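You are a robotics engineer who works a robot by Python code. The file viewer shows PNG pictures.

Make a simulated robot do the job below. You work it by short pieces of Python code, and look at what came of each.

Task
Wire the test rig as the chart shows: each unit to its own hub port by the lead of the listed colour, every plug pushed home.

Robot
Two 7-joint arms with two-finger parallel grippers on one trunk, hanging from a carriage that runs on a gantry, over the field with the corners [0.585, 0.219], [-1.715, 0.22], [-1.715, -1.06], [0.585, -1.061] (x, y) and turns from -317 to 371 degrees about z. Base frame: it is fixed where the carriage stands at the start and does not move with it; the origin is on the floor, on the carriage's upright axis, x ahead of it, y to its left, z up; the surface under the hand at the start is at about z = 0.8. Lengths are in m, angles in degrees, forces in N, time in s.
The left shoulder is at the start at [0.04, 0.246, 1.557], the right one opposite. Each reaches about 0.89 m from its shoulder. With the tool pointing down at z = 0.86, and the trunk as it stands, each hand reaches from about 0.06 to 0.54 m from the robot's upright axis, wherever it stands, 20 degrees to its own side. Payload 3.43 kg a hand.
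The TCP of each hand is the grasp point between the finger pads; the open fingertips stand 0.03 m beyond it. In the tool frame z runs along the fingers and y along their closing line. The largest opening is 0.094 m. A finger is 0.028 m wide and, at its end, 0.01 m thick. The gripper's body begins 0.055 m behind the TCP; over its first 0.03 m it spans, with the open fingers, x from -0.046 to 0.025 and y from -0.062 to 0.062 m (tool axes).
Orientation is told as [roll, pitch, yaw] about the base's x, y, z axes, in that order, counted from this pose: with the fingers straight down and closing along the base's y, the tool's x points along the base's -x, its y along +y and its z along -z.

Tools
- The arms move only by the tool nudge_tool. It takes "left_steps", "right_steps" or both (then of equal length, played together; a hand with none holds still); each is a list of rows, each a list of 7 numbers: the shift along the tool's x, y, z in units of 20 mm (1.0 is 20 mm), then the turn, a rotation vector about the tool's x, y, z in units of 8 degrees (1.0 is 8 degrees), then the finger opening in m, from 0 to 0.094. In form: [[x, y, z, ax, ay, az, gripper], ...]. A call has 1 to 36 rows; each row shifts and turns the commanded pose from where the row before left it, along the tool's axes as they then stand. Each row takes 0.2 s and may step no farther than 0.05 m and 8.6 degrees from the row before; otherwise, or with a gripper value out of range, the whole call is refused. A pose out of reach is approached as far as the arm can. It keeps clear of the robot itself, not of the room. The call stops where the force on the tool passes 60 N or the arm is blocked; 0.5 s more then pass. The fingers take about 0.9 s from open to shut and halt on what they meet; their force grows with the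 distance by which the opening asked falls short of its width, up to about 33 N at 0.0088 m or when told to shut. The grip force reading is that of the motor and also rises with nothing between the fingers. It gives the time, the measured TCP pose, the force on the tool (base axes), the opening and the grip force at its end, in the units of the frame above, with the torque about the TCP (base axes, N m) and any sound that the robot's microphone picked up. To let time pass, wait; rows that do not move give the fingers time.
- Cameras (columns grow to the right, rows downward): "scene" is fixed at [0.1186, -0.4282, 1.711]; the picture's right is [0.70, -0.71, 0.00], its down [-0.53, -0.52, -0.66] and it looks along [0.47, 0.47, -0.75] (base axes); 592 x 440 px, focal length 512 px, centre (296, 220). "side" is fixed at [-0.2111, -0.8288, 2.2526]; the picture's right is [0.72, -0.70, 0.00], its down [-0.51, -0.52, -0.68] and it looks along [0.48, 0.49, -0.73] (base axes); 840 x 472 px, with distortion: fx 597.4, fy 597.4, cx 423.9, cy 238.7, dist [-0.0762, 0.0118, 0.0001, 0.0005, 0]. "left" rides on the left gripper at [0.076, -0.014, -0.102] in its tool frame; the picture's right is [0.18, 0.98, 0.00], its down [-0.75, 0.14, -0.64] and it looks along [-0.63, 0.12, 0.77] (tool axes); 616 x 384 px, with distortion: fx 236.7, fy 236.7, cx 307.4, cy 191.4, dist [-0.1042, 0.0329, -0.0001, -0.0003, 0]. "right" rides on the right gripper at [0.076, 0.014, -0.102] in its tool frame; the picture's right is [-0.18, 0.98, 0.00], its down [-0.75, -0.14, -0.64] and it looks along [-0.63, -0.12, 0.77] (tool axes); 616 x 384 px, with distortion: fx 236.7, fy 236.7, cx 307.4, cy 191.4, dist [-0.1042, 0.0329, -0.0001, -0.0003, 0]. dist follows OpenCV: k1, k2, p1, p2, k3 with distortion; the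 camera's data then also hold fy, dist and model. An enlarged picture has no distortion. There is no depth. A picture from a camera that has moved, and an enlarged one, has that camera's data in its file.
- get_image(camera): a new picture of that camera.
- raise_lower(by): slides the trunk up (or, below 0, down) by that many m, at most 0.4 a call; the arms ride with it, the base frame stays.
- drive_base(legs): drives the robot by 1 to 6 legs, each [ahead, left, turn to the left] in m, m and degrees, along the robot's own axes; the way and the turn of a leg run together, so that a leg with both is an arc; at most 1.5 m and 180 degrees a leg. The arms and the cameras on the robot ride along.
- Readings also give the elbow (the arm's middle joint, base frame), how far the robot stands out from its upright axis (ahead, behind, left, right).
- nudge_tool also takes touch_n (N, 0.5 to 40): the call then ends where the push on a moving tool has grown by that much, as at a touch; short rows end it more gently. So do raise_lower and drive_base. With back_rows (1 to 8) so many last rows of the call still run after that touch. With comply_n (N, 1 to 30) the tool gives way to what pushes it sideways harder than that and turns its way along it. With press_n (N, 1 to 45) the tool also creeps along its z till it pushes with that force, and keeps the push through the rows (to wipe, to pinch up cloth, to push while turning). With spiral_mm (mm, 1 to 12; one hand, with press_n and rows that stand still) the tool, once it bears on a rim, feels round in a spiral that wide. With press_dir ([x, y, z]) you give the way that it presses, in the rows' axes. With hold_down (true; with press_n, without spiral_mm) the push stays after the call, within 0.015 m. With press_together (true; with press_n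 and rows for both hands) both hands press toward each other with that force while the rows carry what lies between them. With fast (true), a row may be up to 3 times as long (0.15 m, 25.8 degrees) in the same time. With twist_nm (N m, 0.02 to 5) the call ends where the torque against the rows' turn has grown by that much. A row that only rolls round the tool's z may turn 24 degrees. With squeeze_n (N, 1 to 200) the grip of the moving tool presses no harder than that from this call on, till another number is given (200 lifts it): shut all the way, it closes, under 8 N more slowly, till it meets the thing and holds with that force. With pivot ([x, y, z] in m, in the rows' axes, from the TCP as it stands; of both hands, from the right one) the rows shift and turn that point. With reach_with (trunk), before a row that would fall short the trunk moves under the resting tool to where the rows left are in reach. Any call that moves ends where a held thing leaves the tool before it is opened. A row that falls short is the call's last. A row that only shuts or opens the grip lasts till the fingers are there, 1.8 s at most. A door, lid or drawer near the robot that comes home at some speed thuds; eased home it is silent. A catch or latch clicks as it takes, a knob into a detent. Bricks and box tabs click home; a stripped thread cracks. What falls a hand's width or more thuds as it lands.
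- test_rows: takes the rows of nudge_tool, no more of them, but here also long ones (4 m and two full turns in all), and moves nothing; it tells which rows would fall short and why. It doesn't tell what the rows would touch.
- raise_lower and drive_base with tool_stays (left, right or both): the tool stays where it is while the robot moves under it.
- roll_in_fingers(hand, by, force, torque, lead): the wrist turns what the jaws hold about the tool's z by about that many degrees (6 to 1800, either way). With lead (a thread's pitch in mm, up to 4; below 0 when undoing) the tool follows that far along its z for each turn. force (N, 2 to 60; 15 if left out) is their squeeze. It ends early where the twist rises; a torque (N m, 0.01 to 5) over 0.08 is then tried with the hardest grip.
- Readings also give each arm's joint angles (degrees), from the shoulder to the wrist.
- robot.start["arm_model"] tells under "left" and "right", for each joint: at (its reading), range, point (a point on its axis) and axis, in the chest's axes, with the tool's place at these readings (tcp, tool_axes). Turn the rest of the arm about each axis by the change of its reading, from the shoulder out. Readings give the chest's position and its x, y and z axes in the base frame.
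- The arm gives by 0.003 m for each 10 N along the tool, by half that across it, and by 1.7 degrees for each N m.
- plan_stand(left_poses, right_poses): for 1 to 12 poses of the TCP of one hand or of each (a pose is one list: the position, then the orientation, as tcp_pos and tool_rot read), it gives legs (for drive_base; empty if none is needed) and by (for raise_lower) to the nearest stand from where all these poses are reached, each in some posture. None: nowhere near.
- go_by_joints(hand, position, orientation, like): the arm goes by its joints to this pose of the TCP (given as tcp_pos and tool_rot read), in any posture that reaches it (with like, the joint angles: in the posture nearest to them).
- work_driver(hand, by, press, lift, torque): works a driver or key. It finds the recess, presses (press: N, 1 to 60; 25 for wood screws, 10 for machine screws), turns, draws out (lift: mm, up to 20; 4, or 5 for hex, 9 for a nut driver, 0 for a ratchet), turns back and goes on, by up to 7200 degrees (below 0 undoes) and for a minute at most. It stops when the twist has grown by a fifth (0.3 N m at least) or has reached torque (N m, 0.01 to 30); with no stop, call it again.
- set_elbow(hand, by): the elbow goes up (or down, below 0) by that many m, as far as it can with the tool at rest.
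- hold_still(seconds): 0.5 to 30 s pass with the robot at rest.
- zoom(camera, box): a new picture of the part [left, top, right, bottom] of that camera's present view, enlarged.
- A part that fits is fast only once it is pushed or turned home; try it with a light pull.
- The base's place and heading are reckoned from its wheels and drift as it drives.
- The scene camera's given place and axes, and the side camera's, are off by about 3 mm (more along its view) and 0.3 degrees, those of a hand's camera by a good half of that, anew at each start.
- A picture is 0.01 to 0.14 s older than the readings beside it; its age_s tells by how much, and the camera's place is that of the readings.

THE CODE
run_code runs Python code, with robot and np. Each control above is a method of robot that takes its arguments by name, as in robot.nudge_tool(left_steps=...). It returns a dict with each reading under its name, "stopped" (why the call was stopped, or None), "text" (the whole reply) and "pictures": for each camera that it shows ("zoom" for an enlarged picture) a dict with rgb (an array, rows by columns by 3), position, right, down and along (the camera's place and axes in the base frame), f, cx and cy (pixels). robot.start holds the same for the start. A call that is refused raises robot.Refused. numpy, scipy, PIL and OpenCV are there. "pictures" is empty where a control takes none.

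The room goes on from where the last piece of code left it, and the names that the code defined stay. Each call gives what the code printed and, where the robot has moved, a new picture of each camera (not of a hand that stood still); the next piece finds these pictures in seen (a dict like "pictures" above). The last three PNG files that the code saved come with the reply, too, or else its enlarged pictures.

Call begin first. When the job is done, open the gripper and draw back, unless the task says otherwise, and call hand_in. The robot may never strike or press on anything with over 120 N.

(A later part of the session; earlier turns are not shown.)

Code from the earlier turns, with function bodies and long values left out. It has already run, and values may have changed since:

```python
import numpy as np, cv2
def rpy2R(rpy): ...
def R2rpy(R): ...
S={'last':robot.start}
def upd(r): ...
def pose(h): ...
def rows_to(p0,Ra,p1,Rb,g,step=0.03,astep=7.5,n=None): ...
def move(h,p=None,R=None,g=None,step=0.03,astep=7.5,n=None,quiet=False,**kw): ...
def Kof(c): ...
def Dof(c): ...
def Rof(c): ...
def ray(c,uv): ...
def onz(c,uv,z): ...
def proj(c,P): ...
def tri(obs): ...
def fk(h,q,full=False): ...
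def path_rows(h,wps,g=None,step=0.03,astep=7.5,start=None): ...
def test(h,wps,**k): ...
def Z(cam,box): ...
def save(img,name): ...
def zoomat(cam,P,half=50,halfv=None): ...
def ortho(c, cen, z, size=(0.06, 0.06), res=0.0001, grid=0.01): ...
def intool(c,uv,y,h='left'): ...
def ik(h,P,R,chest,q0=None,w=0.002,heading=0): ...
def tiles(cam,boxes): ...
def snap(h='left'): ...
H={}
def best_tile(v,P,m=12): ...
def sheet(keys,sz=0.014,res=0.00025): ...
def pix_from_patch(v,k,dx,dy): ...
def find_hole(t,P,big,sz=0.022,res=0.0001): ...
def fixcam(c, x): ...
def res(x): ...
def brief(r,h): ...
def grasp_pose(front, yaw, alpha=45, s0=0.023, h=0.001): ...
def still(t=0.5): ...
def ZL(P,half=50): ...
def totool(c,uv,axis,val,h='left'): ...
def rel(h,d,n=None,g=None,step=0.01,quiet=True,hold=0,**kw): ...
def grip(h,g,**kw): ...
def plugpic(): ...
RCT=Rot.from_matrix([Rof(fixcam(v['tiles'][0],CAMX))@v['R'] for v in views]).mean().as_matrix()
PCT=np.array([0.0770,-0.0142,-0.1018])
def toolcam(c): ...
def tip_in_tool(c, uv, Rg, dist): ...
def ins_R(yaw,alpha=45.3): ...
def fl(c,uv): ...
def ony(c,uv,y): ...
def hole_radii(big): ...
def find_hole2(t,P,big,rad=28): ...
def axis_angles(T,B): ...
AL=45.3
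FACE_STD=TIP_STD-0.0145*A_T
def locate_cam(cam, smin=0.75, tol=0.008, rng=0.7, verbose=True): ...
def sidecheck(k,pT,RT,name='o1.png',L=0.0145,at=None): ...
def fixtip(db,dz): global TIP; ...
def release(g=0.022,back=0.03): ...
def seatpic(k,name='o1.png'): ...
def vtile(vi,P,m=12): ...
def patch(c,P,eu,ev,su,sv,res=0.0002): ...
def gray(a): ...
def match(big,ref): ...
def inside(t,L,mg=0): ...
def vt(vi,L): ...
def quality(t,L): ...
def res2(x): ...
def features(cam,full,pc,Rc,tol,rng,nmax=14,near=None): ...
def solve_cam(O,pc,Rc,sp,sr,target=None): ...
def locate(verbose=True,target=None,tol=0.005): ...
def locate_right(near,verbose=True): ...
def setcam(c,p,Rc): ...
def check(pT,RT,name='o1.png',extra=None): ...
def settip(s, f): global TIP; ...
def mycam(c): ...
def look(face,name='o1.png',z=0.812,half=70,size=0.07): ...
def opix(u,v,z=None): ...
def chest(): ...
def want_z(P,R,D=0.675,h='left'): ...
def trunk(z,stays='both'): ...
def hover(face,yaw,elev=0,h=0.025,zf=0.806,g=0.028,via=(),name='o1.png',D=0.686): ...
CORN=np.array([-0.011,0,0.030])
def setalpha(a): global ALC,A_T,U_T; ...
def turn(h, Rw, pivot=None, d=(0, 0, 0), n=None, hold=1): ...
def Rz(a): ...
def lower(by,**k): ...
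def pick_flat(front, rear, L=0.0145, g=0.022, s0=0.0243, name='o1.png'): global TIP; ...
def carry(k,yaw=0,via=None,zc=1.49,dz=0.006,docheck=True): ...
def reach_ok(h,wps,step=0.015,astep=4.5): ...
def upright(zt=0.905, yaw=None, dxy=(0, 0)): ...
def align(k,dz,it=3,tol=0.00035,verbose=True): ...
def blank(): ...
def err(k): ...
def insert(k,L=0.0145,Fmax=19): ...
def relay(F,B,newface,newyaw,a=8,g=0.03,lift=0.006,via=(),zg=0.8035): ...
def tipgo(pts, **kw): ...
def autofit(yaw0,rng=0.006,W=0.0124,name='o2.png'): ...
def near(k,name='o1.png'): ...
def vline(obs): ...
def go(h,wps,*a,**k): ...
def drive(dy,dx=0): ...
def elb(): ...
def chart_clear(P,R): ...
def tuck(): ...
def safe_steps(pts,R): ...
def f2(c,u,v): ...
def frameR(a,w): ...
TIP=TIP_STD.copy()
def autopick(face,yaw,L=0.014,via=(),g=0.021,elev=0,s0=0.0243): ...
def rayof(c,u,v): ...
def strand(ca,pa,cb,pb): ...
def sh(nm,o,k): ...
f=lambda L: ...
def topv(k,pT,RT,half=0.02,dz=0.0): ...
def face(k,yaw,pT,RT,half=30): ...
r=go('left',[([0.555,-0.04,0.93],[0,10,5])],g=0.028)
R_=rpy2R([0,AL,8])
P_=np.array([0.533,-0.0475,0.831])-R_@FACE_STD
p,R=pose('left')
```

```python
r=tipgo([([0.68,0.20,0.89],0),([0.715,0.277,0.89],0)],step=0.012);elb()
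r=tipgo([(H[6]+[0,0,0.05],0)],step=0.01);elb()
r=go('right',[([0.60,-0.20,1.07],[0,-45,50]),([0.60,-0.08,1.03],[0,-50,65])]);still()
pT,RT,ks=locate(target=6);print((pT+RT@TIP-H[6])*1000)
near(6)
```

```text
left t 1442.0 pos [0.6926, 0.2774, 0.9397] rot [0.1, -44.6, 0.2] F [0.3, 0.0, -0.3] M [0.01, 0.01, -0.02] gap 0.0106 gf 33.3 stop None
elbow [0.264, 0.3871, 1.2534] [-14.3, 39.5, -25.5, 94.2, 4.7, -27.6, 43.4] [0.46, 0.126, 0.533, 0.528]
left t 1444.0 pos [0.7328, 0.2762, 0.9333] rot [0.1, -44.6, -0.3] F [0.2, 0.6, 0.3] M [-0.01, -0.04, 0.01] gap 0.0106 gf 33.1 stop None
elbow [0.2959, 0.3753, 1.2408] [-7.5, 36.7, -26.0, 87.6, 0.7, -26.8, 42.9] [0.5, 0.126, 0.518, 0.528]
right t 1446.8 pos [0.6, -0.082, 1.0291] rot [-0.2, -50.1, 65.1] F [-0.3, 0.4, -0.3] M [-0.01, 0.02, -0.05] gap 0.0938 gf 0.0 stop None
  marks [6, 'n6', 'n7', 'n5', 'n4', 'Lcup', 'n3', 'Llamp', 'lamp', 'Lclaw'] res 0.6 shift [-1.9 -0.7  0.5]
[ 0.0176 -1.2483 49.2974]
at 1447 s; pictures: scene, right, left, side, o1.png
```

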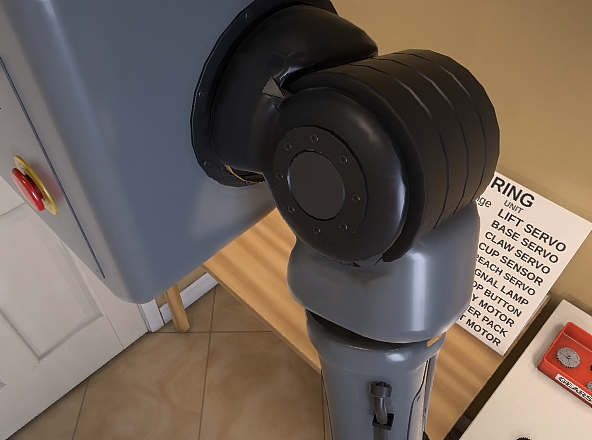

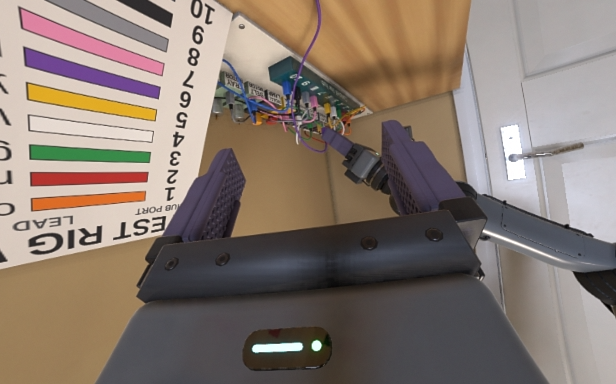

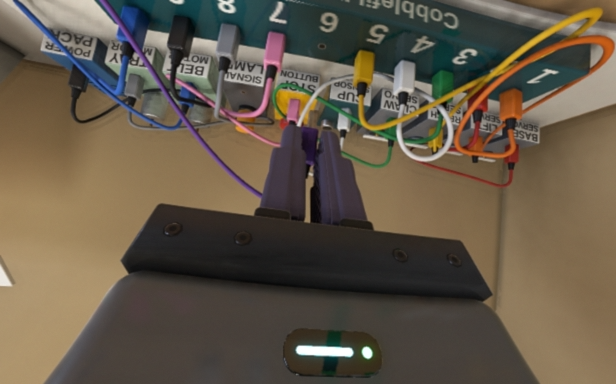

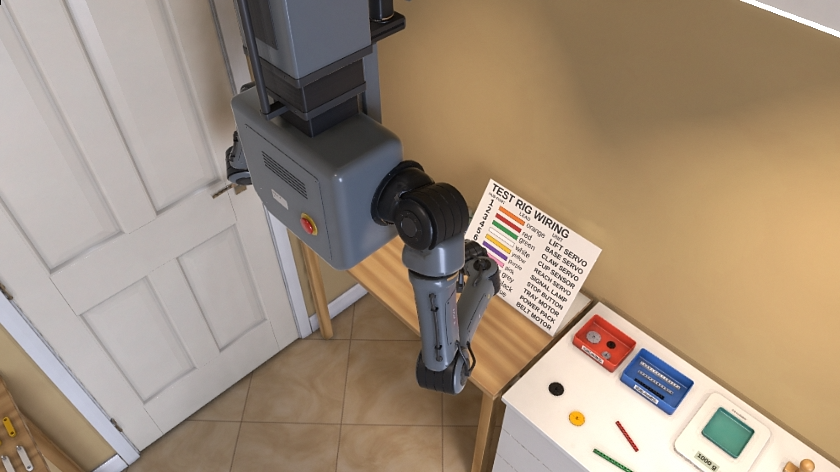

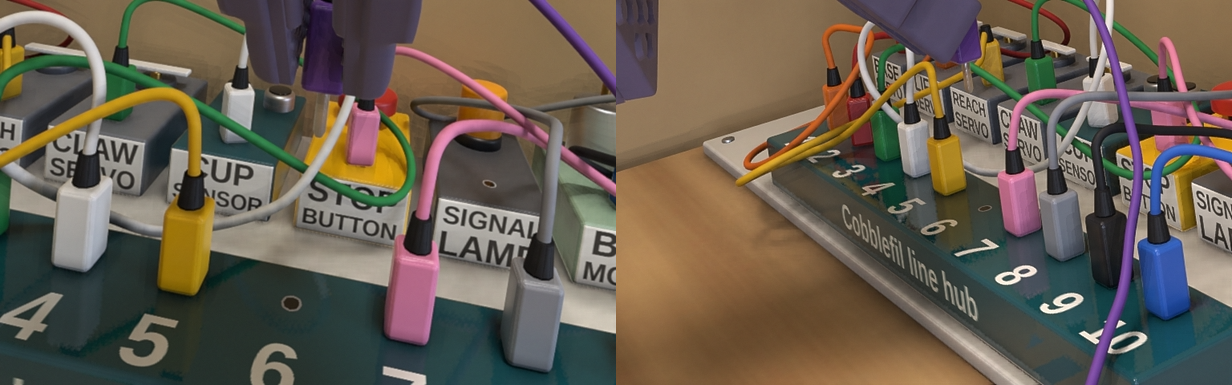

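```python
r=tipgo([(H[6]+[0,0.0005,0.008],0)],step=0.007,touch_n=4);brief(r,'left')
pT,RT=align(6,0.005,it=1,tol=0.0007)
check(pT,RT)
```

```text
left t 1449.4 pos [0.7302, 0.2795, 0.892] rot [-0.3, -45.0, 0.0] F [-0.2, -0.1, 0.0] M [-0.01, 0.01, 0.01] gap 0.0106 gf 33.0 stop None
left t 1449.4 pos [0.7302, 0.2795, 0.892] rot [-0.3, -45.0, 0.0] F [-0.2, -0.1, 0.0] M [-0.01, 0.01, 0.01] gap 0.0106 gf 33.0 stop None
  err [-1.62  0.25  2.94] 10
  err [ 0.68  0.77 -0.17] 10
  right marks 13 res 0.7 [-3.8 -2.  -1. ]
at 1451 s; pictures: scene, left, side, o1.png
```

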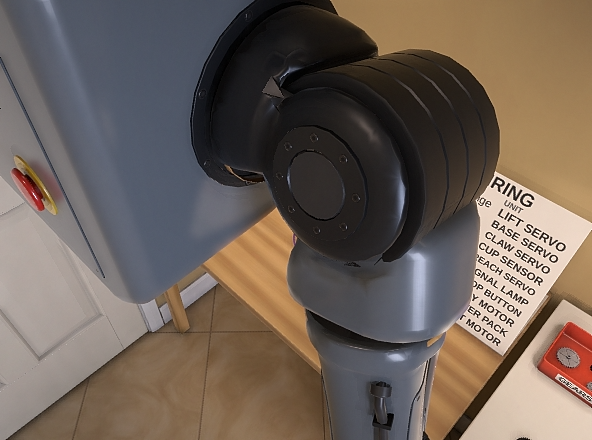

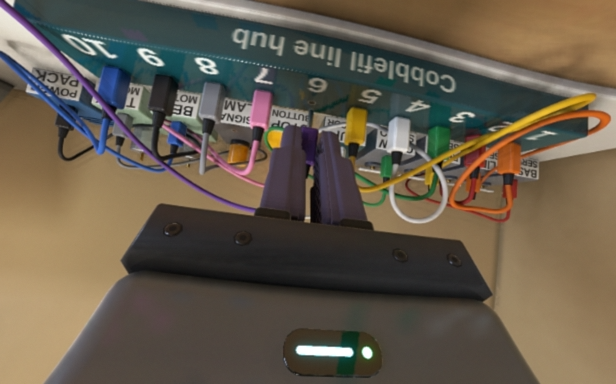

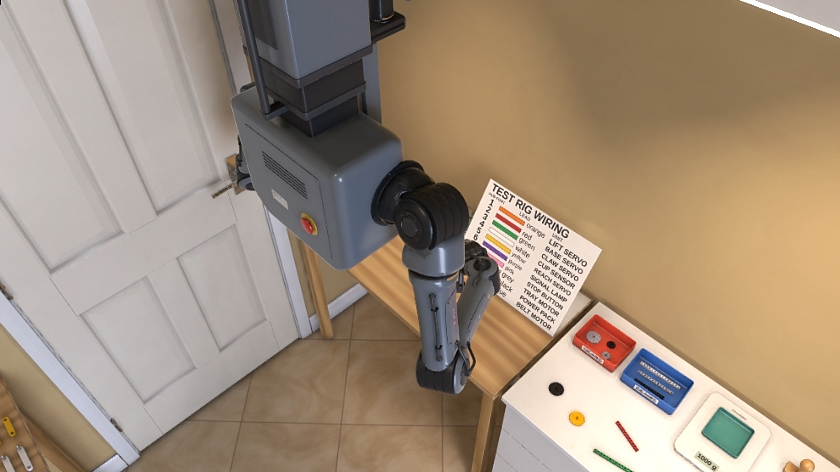

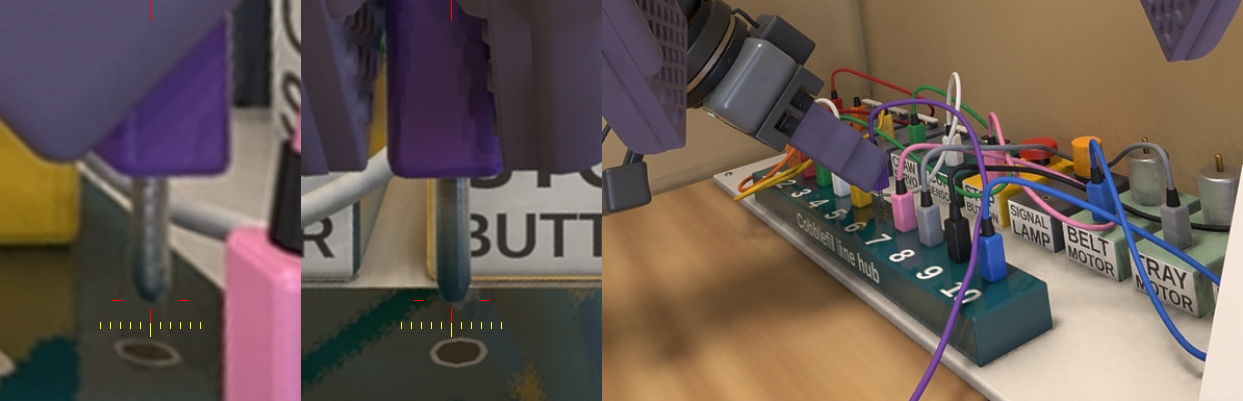

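```python
settip((151,301),(453,301))
ok=insert(6,L=0.014);print(ok)
if ok:
    release(0.018);seatpic(6)
else: near(6)
```

```text
tip change [-0.  -0.2 -0.1] miss 0.08 TIP [ 0.0195 -0.0004  0.0538]
[[-0.1, -0.2, 4.7], [-0.0, -0.2, 3.7, 0.2], [-0.9, -0.6, 1.9, -0.2], [-0.2, 0.0, 0.9, 0.4], [1.1, 0.2, -0.9, 0.7], [0.0, 0.0, -3.1, 1.9]]
5.9mm/1N 9.0mm/7N 11.5mm/8N 13.7mm/8N 14.2mm/11N 14.2mm/12N 14.4mm/19N end [  0.8  -0.2 -14.4] [-5.5, -0.5, 19.3] []
True
at 1478 s; pictures: scene, left, side, o1.png
```

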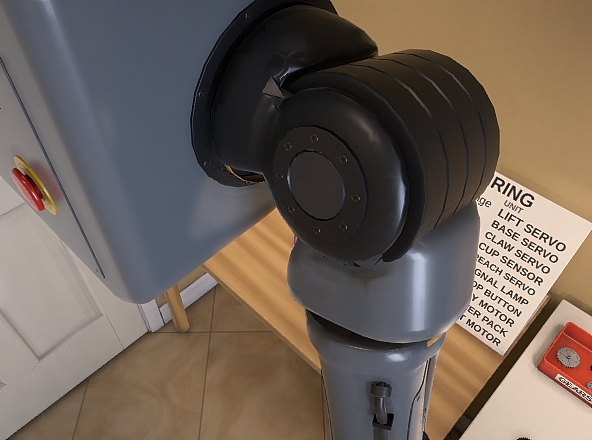

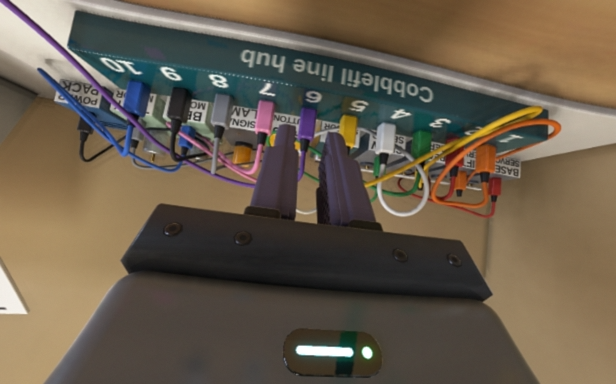

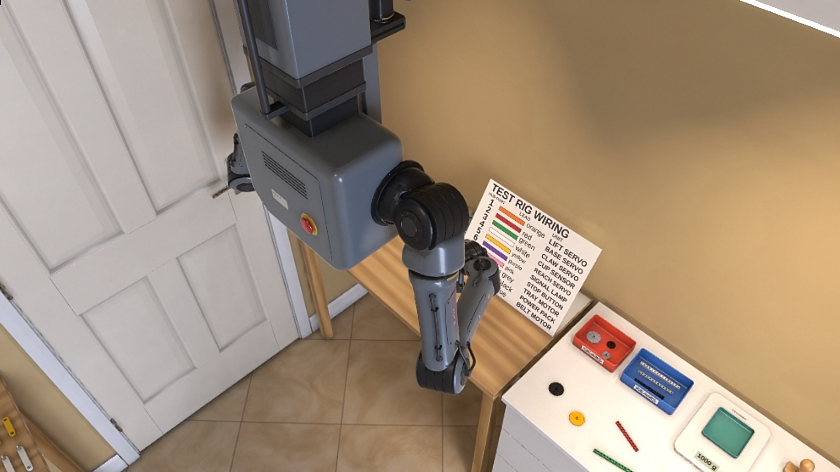

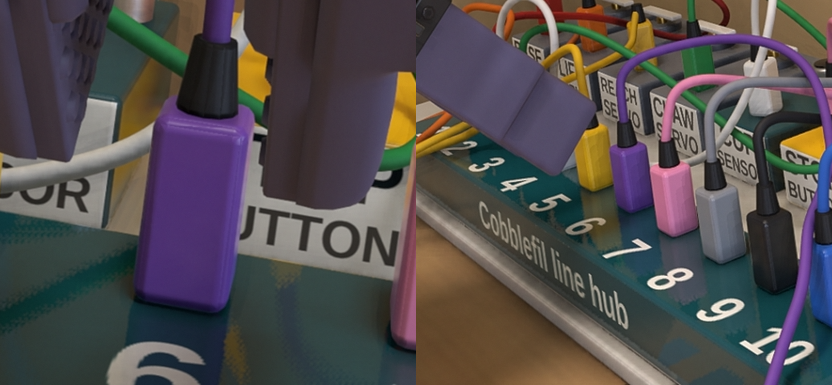

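```python
r=go('left',[(pose('left')[0]+[-0.03,0,0.05],[0,-42,0]),([0.64,0.22,0.98],[0,-15,0])],g=0.02,touch_n=8);elb();tuck()
r=go('right',[([0.60,-0.22,1.07],[0,-45,45]),([0.62,-0.35,1.10],[0,-35,25])])
r=go('left',[([0.60,0.04,0.95],[0,10,20])],g=0.028);still();elb()
c=look([0.60,0.0],half=150,size=0.24)
```

```text
left t 1483.7 pos [0.6404, 0.2217, 0.9787] rot [-0.1, -14.8, 0.0] F [0.2, -0.4, -0.6] M [0.01, 0.0, 0.01] gap 0.0196 gf 0.0 stop None
elbow [0.2894, 0.3498, 1.224] [-8.8, 30.6, -10.0, 104.4, -56.1, -61.6, 75.1] [0.405, 0.094, 0.49, 0.409]
elbow [0.2894, 0.3498, 1.224] [-8.8, 30.6, -10.0, 104.4, -56.1, -61.6, 75.1] [0.405, 0.094, 0.49, 0.409]
right t 1486.2 pos [0.6198, -0.3474, 1.1008] rot [0.1, -34.8, 25.0] F [-0.5, -0.5, -0.1] M [0.0, -0.01, -0.02] gap 0.0938 gf 0.0 stop None
left t 1488.0 pos [0.6002, 0.0392, 0.9516] rot [-0.2, 9.9, 19.8] F [-0.9, 0.4, 0.2] M [0.0, 0.0, -0.01] gap 0.0277 gf 0.0 stop None
elbow [0.3089, 0.1207, 1.188] [-4.4, -10.4, 0.2, 89.2, -60.0, -98.0, 79.5] [0.423, 0.128, 0.313, 0.523]
at 1488 s; pictures: scene, right, left, side, o1.png
```

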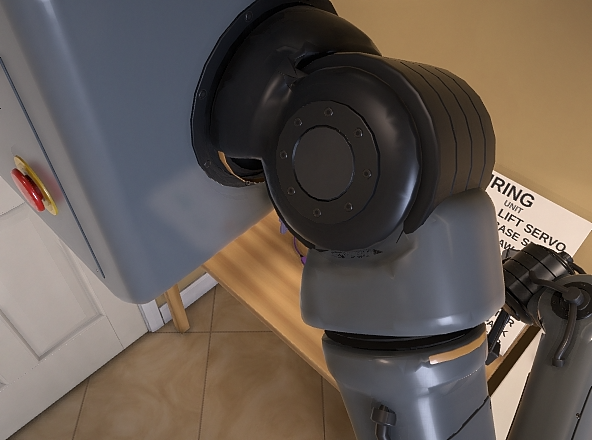

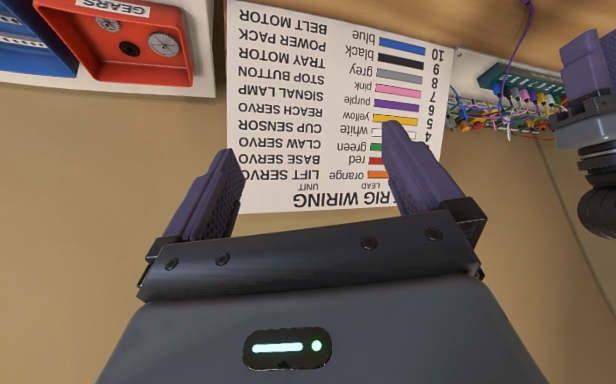

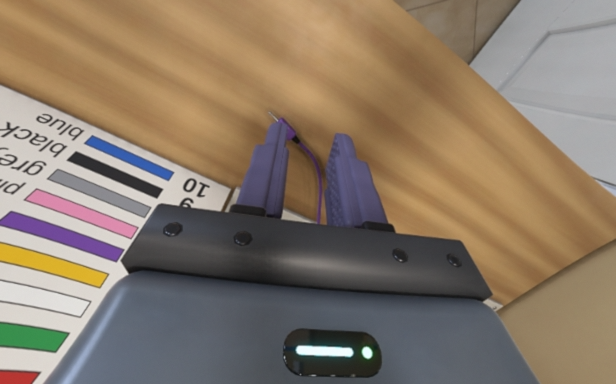

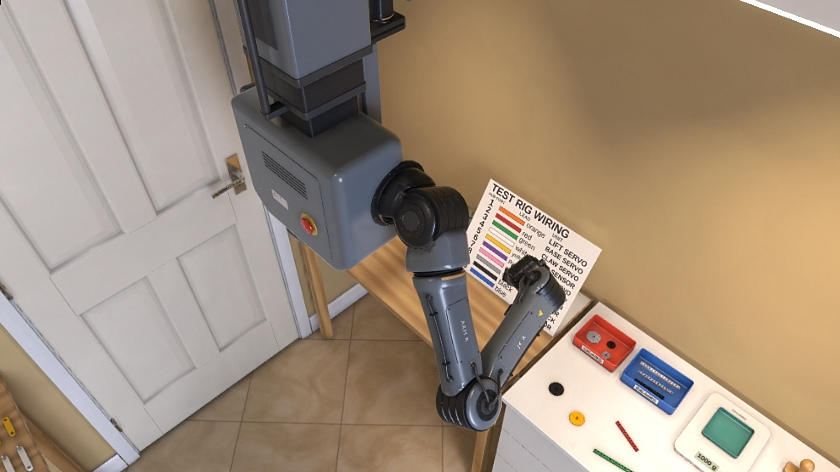

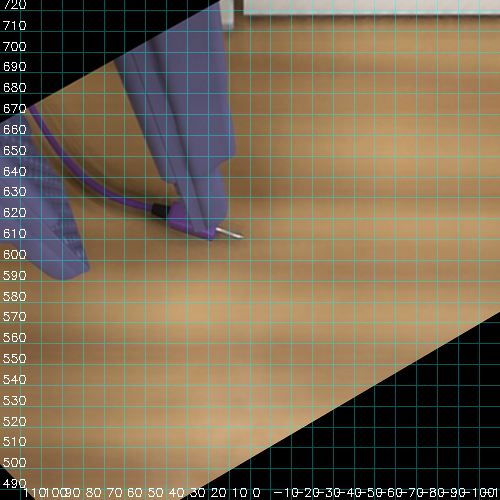

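```python
for yaw in (72,):
    R_=rpy2R([0,AL,yaw]);P_=np.array([0.615,0.016,0.831])-R_@FACE_STD;print(P_,chart_clear(P_,R_),want_z(P_,R_,0.686))
    print(reach_ok('left',[([0.62,0.04,0.92],[0,20,55]),(P_,R_)]),reach_ok('left',[([0.62,0.04,0.92],[0,20,55]),(P_,R_),(P_-[0,0,0.025],R_)]))
    print(robot.plan_stand(left_poses=[list(map(float,P_))+[0,float(AL),float(yaw)]])['text'])
```

```text
[0.6264 0.0521 0.855 ] {'block': 0.107, 'flange': 0.099, 'wrist': 0.105} 1.5713640065246055
False False
legs: []
by: -0.1
at 1488 s; pictures: scene, side
```

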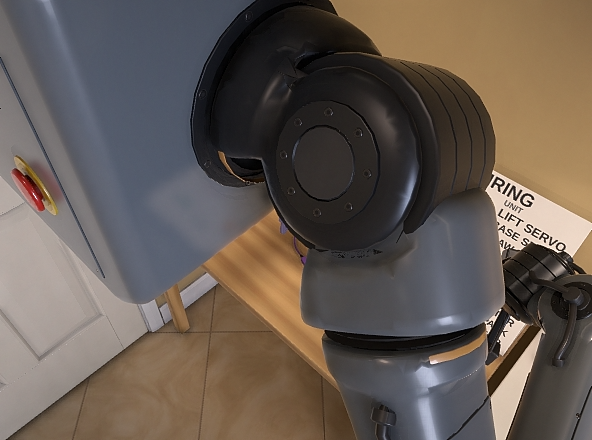

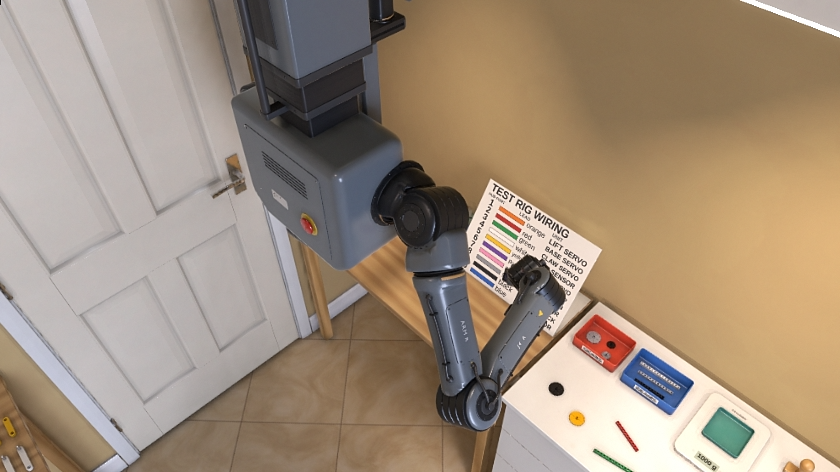

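```python
R_=rpy2R([0,8,72]);b_=np.array([np.cos(np.radians(72)),np.sin(np.radians(72)),0]);P_=np.array([0.615,0.016,0.8035])+b_*0.026-R_@CORN
print(P_,reach_ok('left',[(P_+[0,0,0.05],R_)]),reach_ok('left',[(P_+[0,0,0.05],R_),(P_,R_)]))
print(robot.test_rows(left_steps=path_rows('left',[(P_+[0,0,0.05],R_),(P_,R_)],None,0.015,4.5)[:36])['text'])
```

```text
[0.621  0.0343 0.8347] True True
every row is in reach
at 1488 s; pictures: scene, side
```

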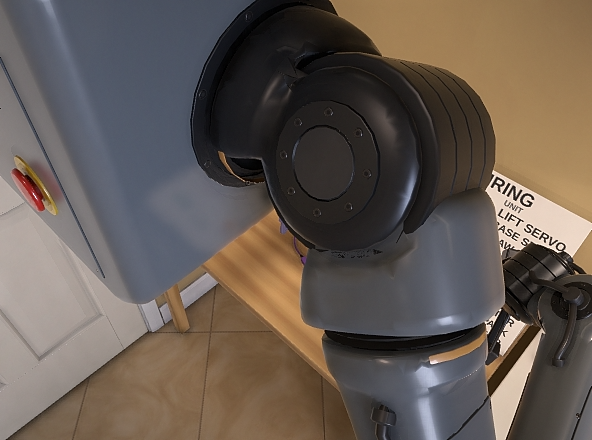

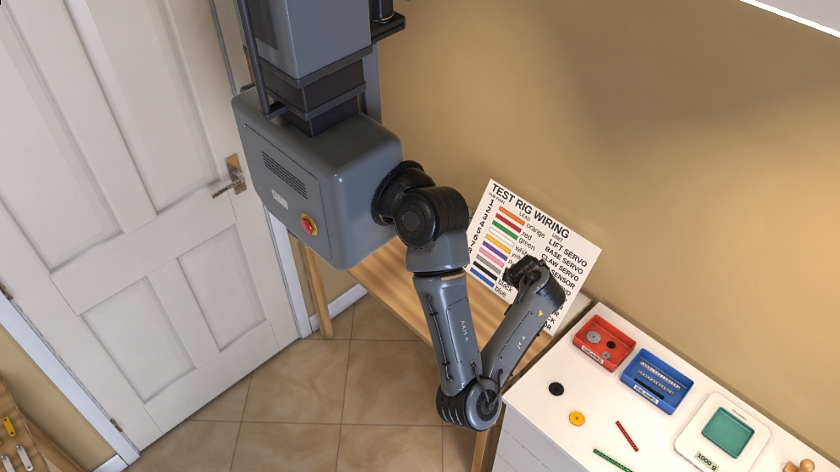

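```python
r=go('left',[(P_+[0,0,0.05],R_)],g=0.03,step=0.015,astep=4.5);still();elb()
c=look([0.615,0.022],half=70,size=0.07)
```

```text
left t 1491.3 pos [0.6209, 0.034, 0.8838] rot [0.0, 7.9, 72.2] F [1.0, 0.0, 0.9] M [-0.01, 0.0, -0.01] gap 0.0296 gf 0.0 stop None
elbow [0.31, 0.1705, 1.1802] [-4.5, -0.8, -13.3, 81.1, -25.8, -76.3, 109.9] [0.419, 0.128, 0.304, 0.523]
at 1492 s; pictures: scene, left, side, o1.png
```

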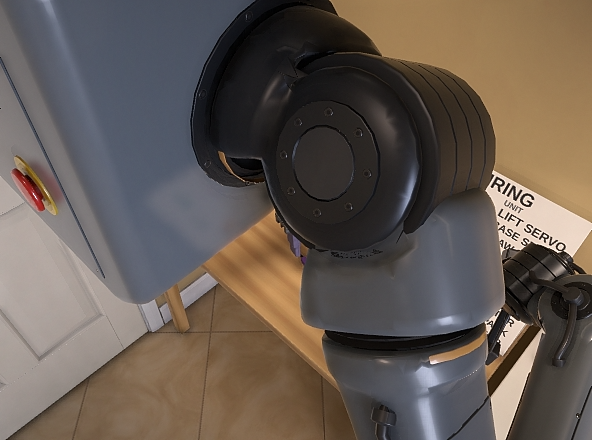

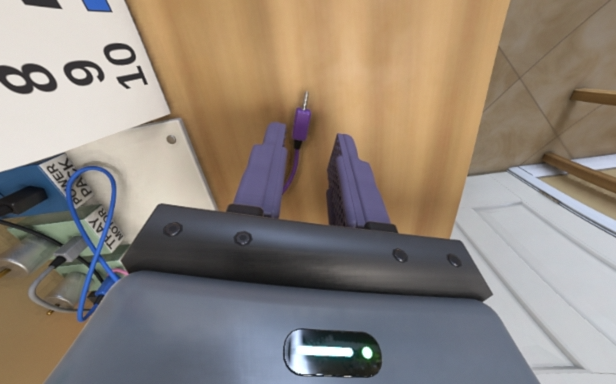

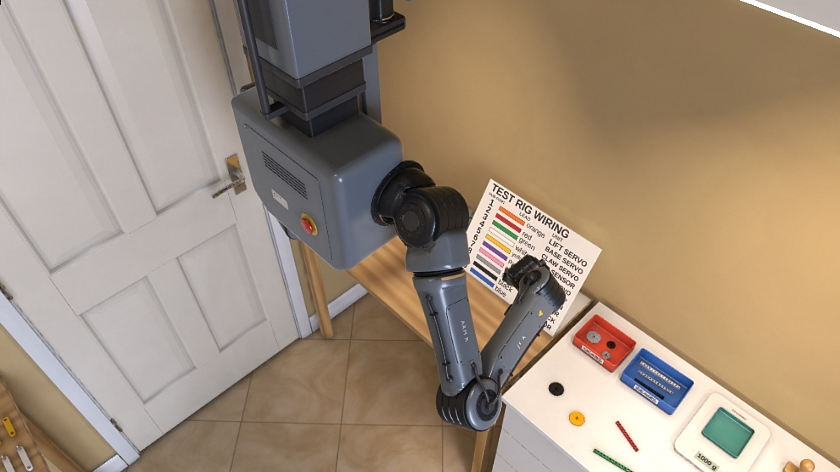

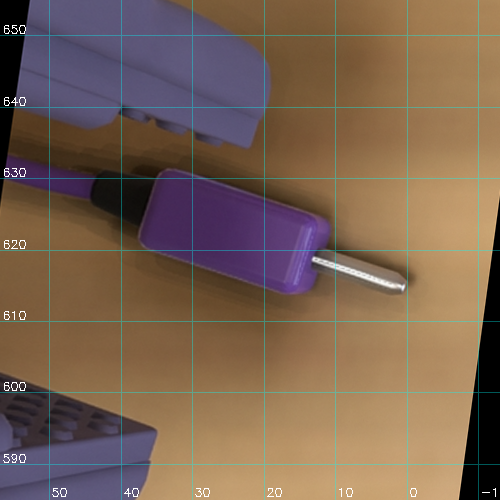

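```python
relay(opix(307,253),opix(147,206),[0.555,0.095],20)
still();elb();c=look([0.555,0.095],half=70,size=0.07)
```

```text
len 23.3 yaw 73.6 [0.6196 0.014  0.812 ]
left t 1495.5 pos [0.6264, 0.0307, 0.8357] rot [0.2, 8.2, 73.7] F [0.3, -0.4, 0.4] M [0.0, -0.01, -0.02] gap 0.0107 gf 33.0 stop None
left t 1499.7 pos [0.5723, 0.1017, 0.8389] rot [-0.1, 8.2, 20.1] F [0.6, 0.3, -0.1] M [0.0, -0.01, 0.02] gap 0.0107 gf 32.8 stop None
left t 1501.2 pos [0.5737, 0.1009, 0.8363] rot [-0.2, 7.5, 20.1] F [0.2, 0.3, -0.6] M [0.04, 0.01, 0.01] gap 0.0258 gf 0.1 stop None
elbow [0.3198, 0.2405, 1.1886] [-2.8, 11.4, -16.3, 79.9, -56.7, -72.4, 90.8] [0.4, 0.128, 0.372, 0.523]
at 1503 s; pictures: scene, left, side, o1.png
```

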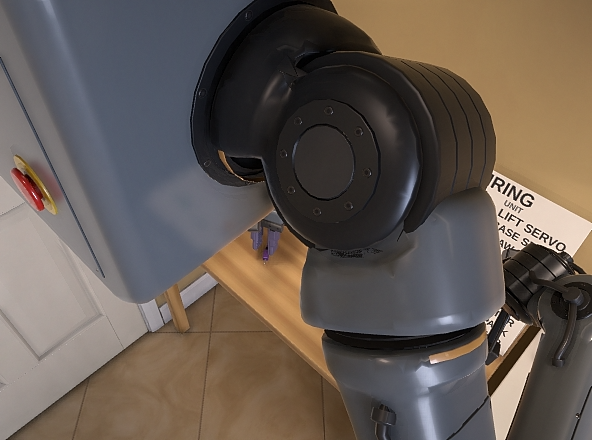

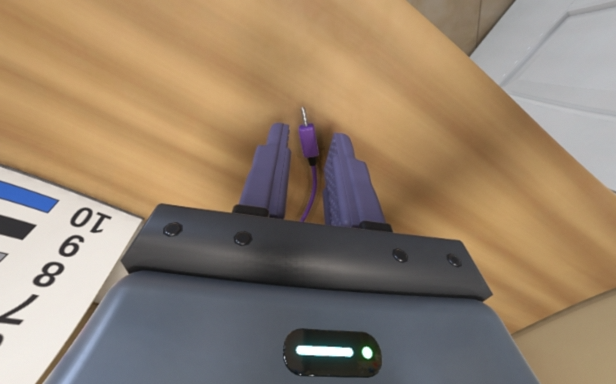

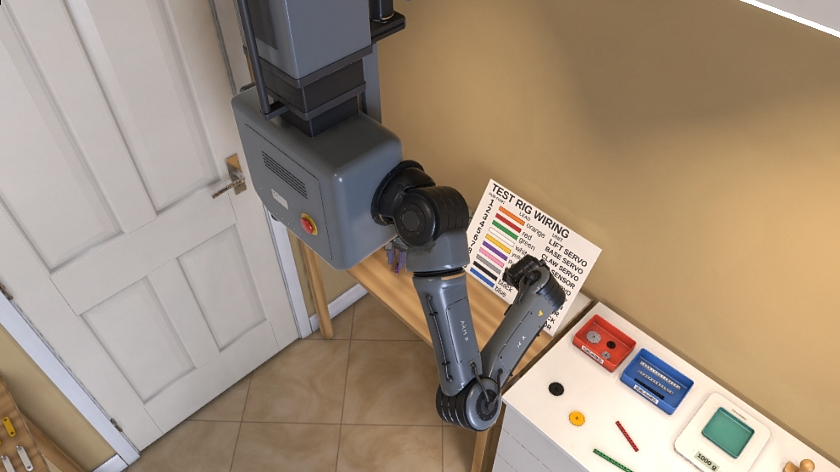

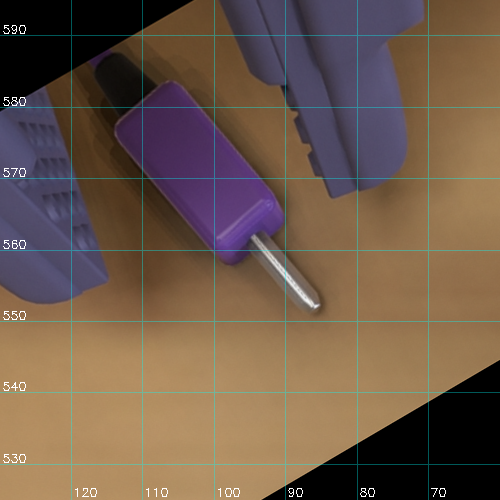

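```python
F_=opix(244,225);B_=opix(144,103);yaw=np.degrees(np.arctan2(*(B_-F_)[[1,0]]));print(F_,yaw)
R_=rpy2R([0,AL,yaw]);P_=np.array([F_[0],F_[1],0.831])-R_@FACE_STD;print(P_,want_z(P_,R_,0.686))
via=[([0.585,0.11,0.885],[0,20,yaw-5])]
trunk(want_z(P_,R_,0.686))
ok=reach_ok('left',via+[(P_,R_)]);print(ok)
if not ok: print(robot.test_rows(left_steps=path_rows('left',via+[(P_,R_)],None,0.015,4.5)[:36])['text'])
else:
    autopick(F_[:2],yaw,L=0.014,via=via);elb()
```

```text
[0.5635 0.0958 0.812 ] 39.340518159837515
[0.5926 0.1201 0.855 ] 1.551801360598026
trunk [0.2658, -0.0653, 1.5503] None
True
left t 1506.4 pos [0.5935, 0.1206, 0.8553] rot [-0.2, 45.3, 39.4] F [-0.2, -0.2, -0.5] M [0.01, -0.03, 0.01] gap 0.0279 gf 0.1 stop None
[29.7, 4.3, 21.4, 7.9, -39.4, -77.2, 56.5] [0.4985, 0.2181, 1.2745] [0.2671, -0.065, 1.5526]
fit [5. 5. 5. 5.] yaw 39.340518159837515 [0.5664 0.0961 0.812 ]
len 24.0 yaw 39.3
touch True corner [0.5832 0.1122 0.8023] [0.1, -0.2, 0.8]
left t 1513.1 pos [0.595, 0.1198, 0.832] rot [-0.3, 45.5, 39.4] F [0.3, 0.0, -0.3] M [0.0, -0.01, 0.01] gap 0.0108 gf 33.1 stop None
alpha 45.5
elbow [0.4907, 0.2151, 1.2847] [28.6, 3.6, 22.8, 10.3, -38.5, -79.0, 55.6] [0.49, 0.136, 0.368, 0.506]
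at 1515 s; pictures: scene, right, left, side, o1.png, o2.png
```

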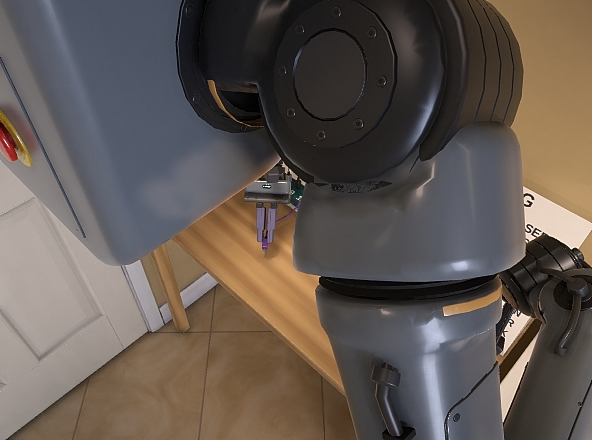

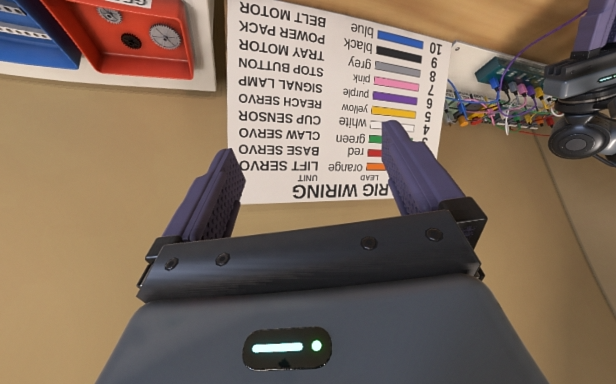

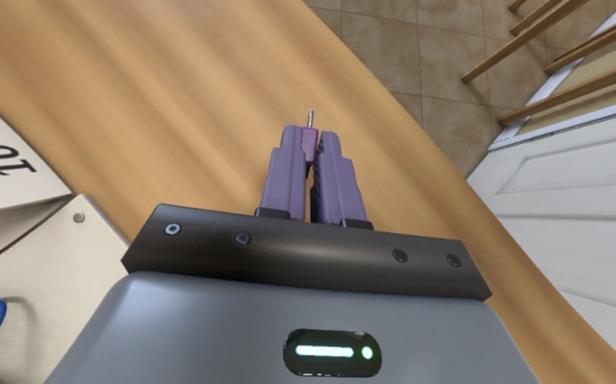

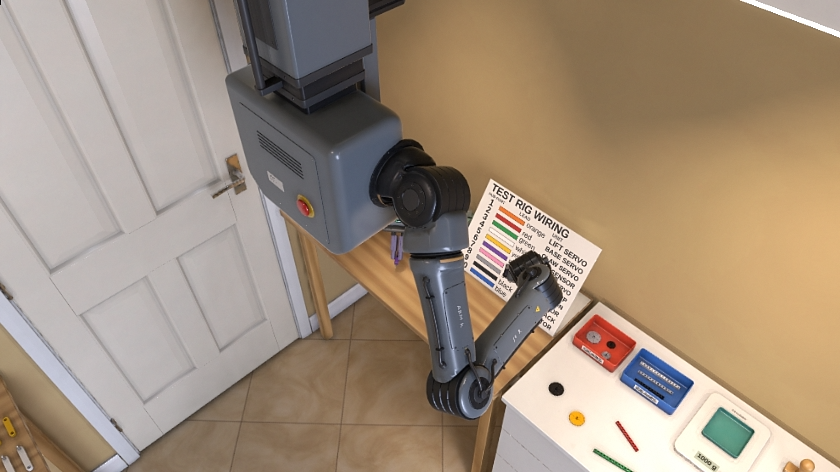

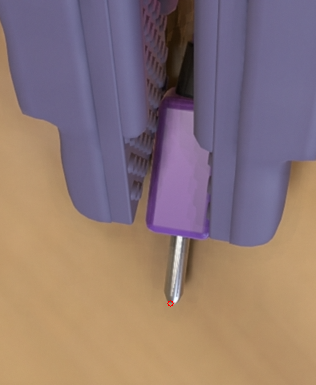

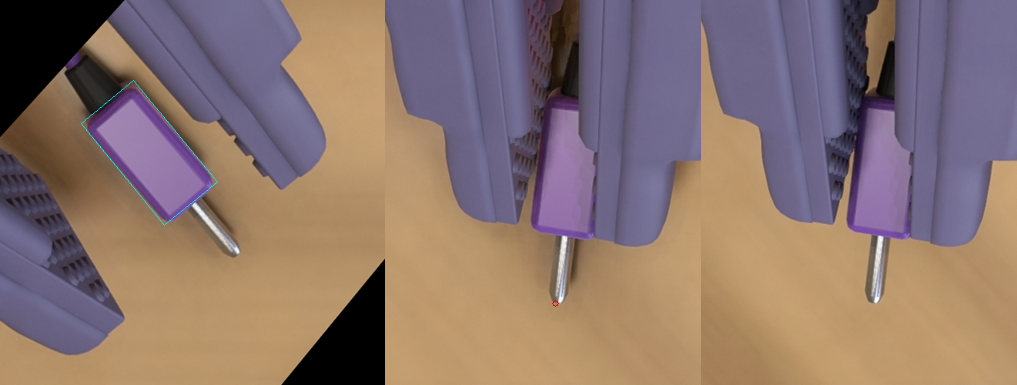

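```python
upright(0.97,0,(0.03,0.0));trunk(1.54);elb()
r=tipgo([([0.70,0.16,0.97],0)],step=0.012);elb()
r=go('right',[([0.60,-0.22,1.07],[0,-45,50]),([0.60,-0.12,1.04],[0,-50,62])]);still()
e=zoomat('right',[0.76,0.2,0.90],110);save(e['rgb'][::-1,::-1],'o1.png')
```

```text
left t 1520.6 pos [0.6242, 0.1189, 0.9715] rot [-0.1, -44.9, 0.1] F [-0.2, 0.2, 0.6] M [-0.02, 0.01, 0.02] gap 0.0108 gf 32.9 stop None
trunk [0.2663, -0.0663, 1.5417] None
elbow [0.3576, 0.3901, 1.2757] [11.6, 42.8, -83.9, 102.4, 44.9, -46.9, 48.3] [0.4, 0.129, 0.525, 0.521]
left t 1525.9 pos [0.677, 0.1604, 1.0198] rot [0.5, -44.3, -0.2] F [0.0, -1.0, -0.3] M [-0.03, 0.01, -0.01] gap 0.0108 gf 33.1 stop None
elbow [0.3697, 0.4244, 1.3141] [14.8, 51.1, -74.8, 109.0, 27.9, -50.3, 57.4] [0.444, 0.129, 0.567, 0.521]
right t 1528.2 pos [0.5989, -0.1211, 1.0395] rot [0.2, -50.2, 61.8] F [-0.8, -0.3, -0.1] M [-0.02, -0.03, -0.04] gap 0.0938 gf 0.0 stop None
at 1529 s; pictures: scene, right, left, side, o1.png
```

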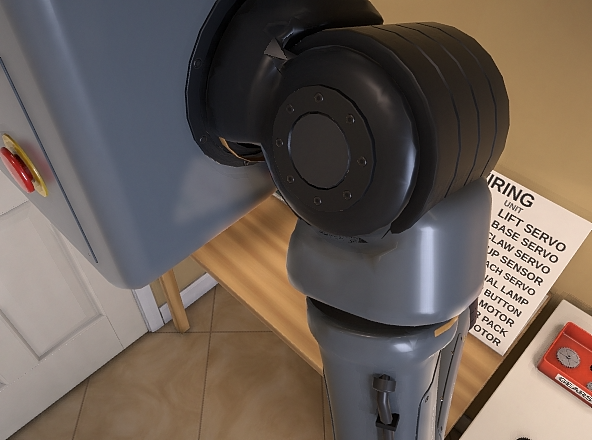

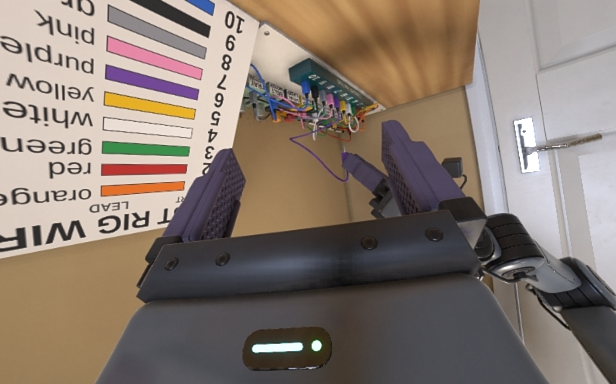

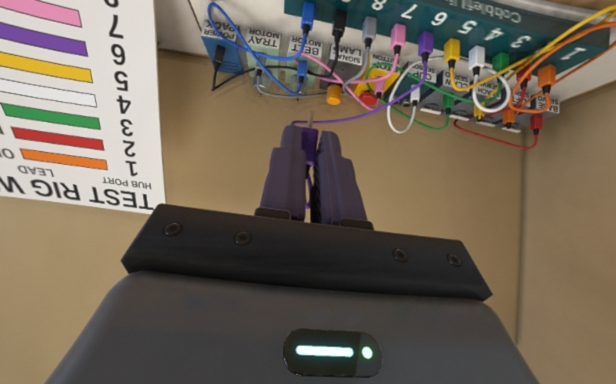

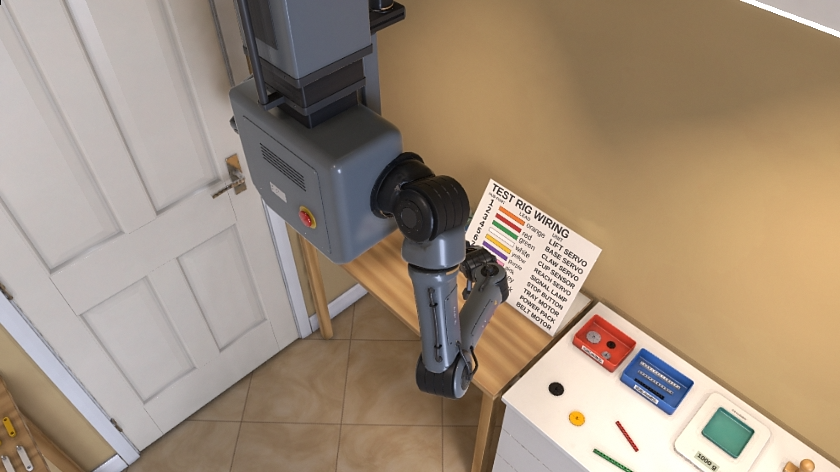

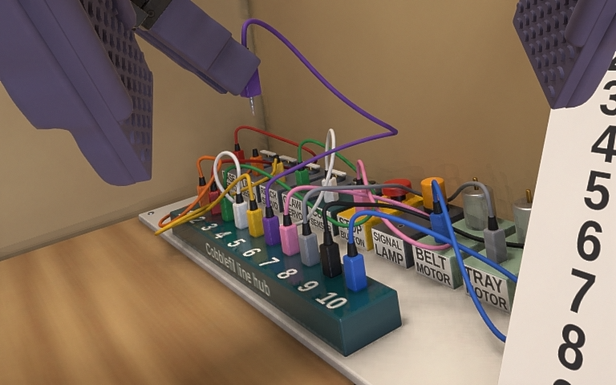

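```python
upd(robot.set_elbow(hand='left',by=-0.08));elb()
r=tipgo([([0.78,0.20,0.955],0)],step=0.012);elb();trunk(1.52)
r=tipgo([(H['lamp']+[-0.005,0,0.065],0)],step=0.01);elb();still()
pT,RT,ks=locate(target='lamp');print((pT+RT@TIP-H['lamp'])*1000)
a1=setcam(zoomat('left',H['lamp']+[0,0,0.015],60),pT+RT@PCT,RCT@RT.T);e=zoomat('right',H['lamp']+[-0.02,0,0.03],55)
save(np.hstack([a1['rgb'][::-1,::-1],e['rgb'][::-1,::-1]]),'o1.png')
```

```text
elbow [0.2409, 0.331, 1.2401] [-16.9, 29.1, -29.4, 109.5, 17.9, -43.5, 25.5] [0.444, 0.1, 0.477, 0.429]
left t 1534.5 pos [0.7566, 0.1997, 1.0051] rot [-0.8, -44.3, 0.5] F [-0.3, 0.7, 1.0] M [-0.01, 0.05, 0.01] gap 0.0108 gf 33.1 stop None
elbow [0.2959, 0.3264, 1.2338] [-7.0, 27.1, -22.3, 97.0, 1.5, -40.4, 33.5] [0.523, 0.1, 0.469, 0.429]
trunk [0.2666, -0.0663, 1.5209] None
left t 1539.4 pos [0.8162, 0.2097, 0.9469] rot [0.4, -44.3, -0.3] F [-0.5, 0.3, -0.5] M [0.0, 0.0, -0.01] gap 0.0108 gf 32.5 stop None
elbow [0.3534, 0.2953, 1.2031] [4.0, 22.0, -23.3, 78.9, -0.8, -33.7, 31.5] [0.584, 0.1, 0.438, 0.433]
  marks ['Llamp'] res 0.0 shift [-2.  -0.4  0.5]
[-6.6039 -0.7892 62.7692]
at 1540 s; pictures: scene, left, side, o1.png
```

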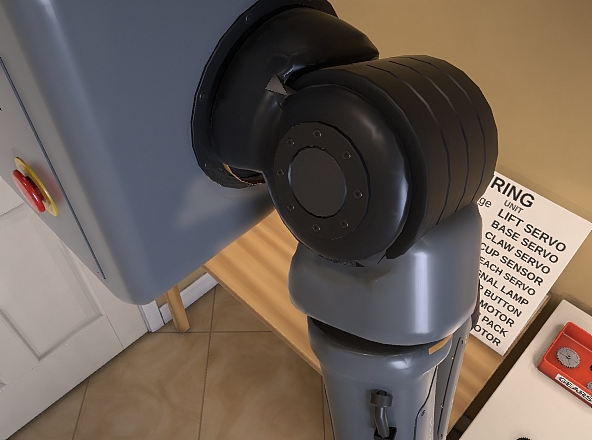

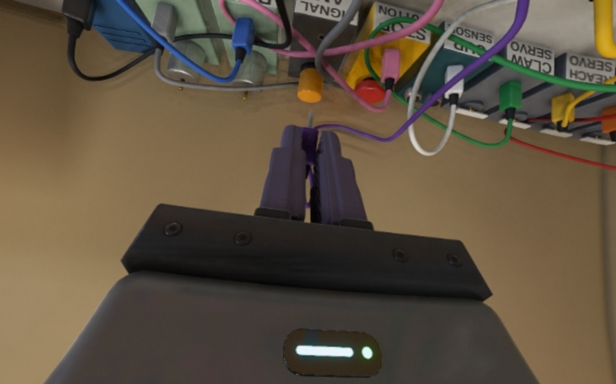

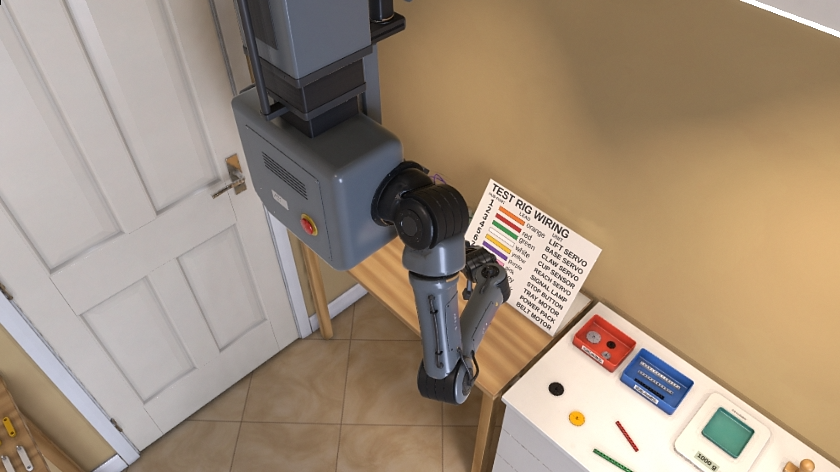

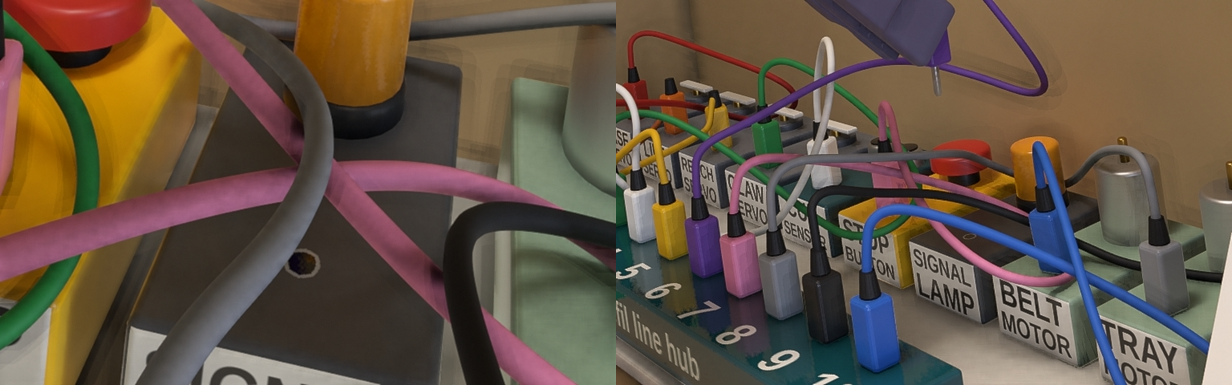

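```python
pn,Rn=locate_right(H['lamp']);e=setcam(e,pn,Rn)
print(616-1-proj(a1,H['lamp'])[0],385-1-proj(a1,H['lamp'])[1],'seen 302,263;',1231-proj(e,H['lamp'])[0],384-proj(e,H['lamp'])[1],'seen 969,236')
sh('grey',strand(a1,[(170,380),(225,300),(285,235),(318,160),(305,90),(255,35),(200,5)],e,f([(775,195),(785,172),(810,160),(860,157),(920,155),(970,157),(1010,172)])),'lamp')
sh('pinkA',strand(a1,[(0,255),(100,222),(200,195),(290,182),(380,175),(470,182),(540,210)],e,f([(735,185),(755,163),(800,158),(860,165),(920,178),(970,193),(1025,215)])),'lamp')
sh('pinkB',strand(a1,[(560,375),(480,315),(420,270),(350,200),(280,130),(220,65),(170,5)],e,f([(1060,278),(1020,280),(980,268),(940,240),(915,205),(897,160),(888,115)])),'lamp')
sh('black',strand(a1,[(485,380),(462,300),(468,235),(510,215),(570,222),(612,240)],e,f([(815,225),(825,198),(870,190),(930,192),(980,202),(1025,220)])),'lamp')
```

```text
right marks 12 res 0.7 [-2.8 -3.  -0.3]
301.6900355883113 263.08646492775677 seen 302,263; 969.2019203291517 236.10854050267665 seen 969,236
grey [([-78.0, 2.0, 54.0], np.float64(0.1)), ([-70.0, -0.0, 55.0], np.float64(0.1)), ([-58.0, -4.0, 52.0], np.float64(0.1)), ([-41.0, -4.0, 48.0], np.float64(0.0)), ([-17.0, 1.0, 40.0], np.float64(0.0)), ([13.0, 14.0, 28.0], np.float64(0.0)), ([28.0, 27.0, 22.0], np.float64(1.4))]
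pinkA [([-65.0, 23.0, 50.0], np.float64(0.0)), ([-55.0, 16.0, 46.0], np.float64(0.0)), ([-43.0, 9.0, 42.0], np.float64(0.1)), ([-31.0, -0.0, 37.0], np.float64(0.1)), ([-15.0, -11.0, 29.0], np.float64(0.0)), ([10.0, -25.0, 12.0], np.float64(0.0)), ([-14.0, -33.0, 28.0], np.float64(0.0))]
pinkB [([-47.0, -34.0, 34.0], np.float64(0.0)), ([-43.0, -25.0, 35.0], np.float64(0.0)), ([-39.0, -18.0, 36.0], np.float64(0.0)), ([-35.0, -8.0, 39.0], np.float64(0.0)), ([-30.0, 2.0, 43.0], np.float64(0.1)), ([-23.0, 12.0, 45.0], np.float64(0.1)), ([-18.0, 21.0, 49.0], np.float64(0.1))]
black [([-61.0, -25.0, 45.0], np.float64(0.1)), ([-45.0, -22.0, 39.0], np.float64(0.0)), ([-26.0, -23.0, 31.0], np.float64(0.0)), ([-11.0, -30.0, 23.0], np.float64(0.0)), ([-0.0, -40.0, 16.0], np.float64(0.5)), ([-7.0, -45.0, 20.0], np.float64(0.0))]
at 1540 s; pictures: 6328_zoom.png, 6329_zoom.png, 6330_zoom.png
```

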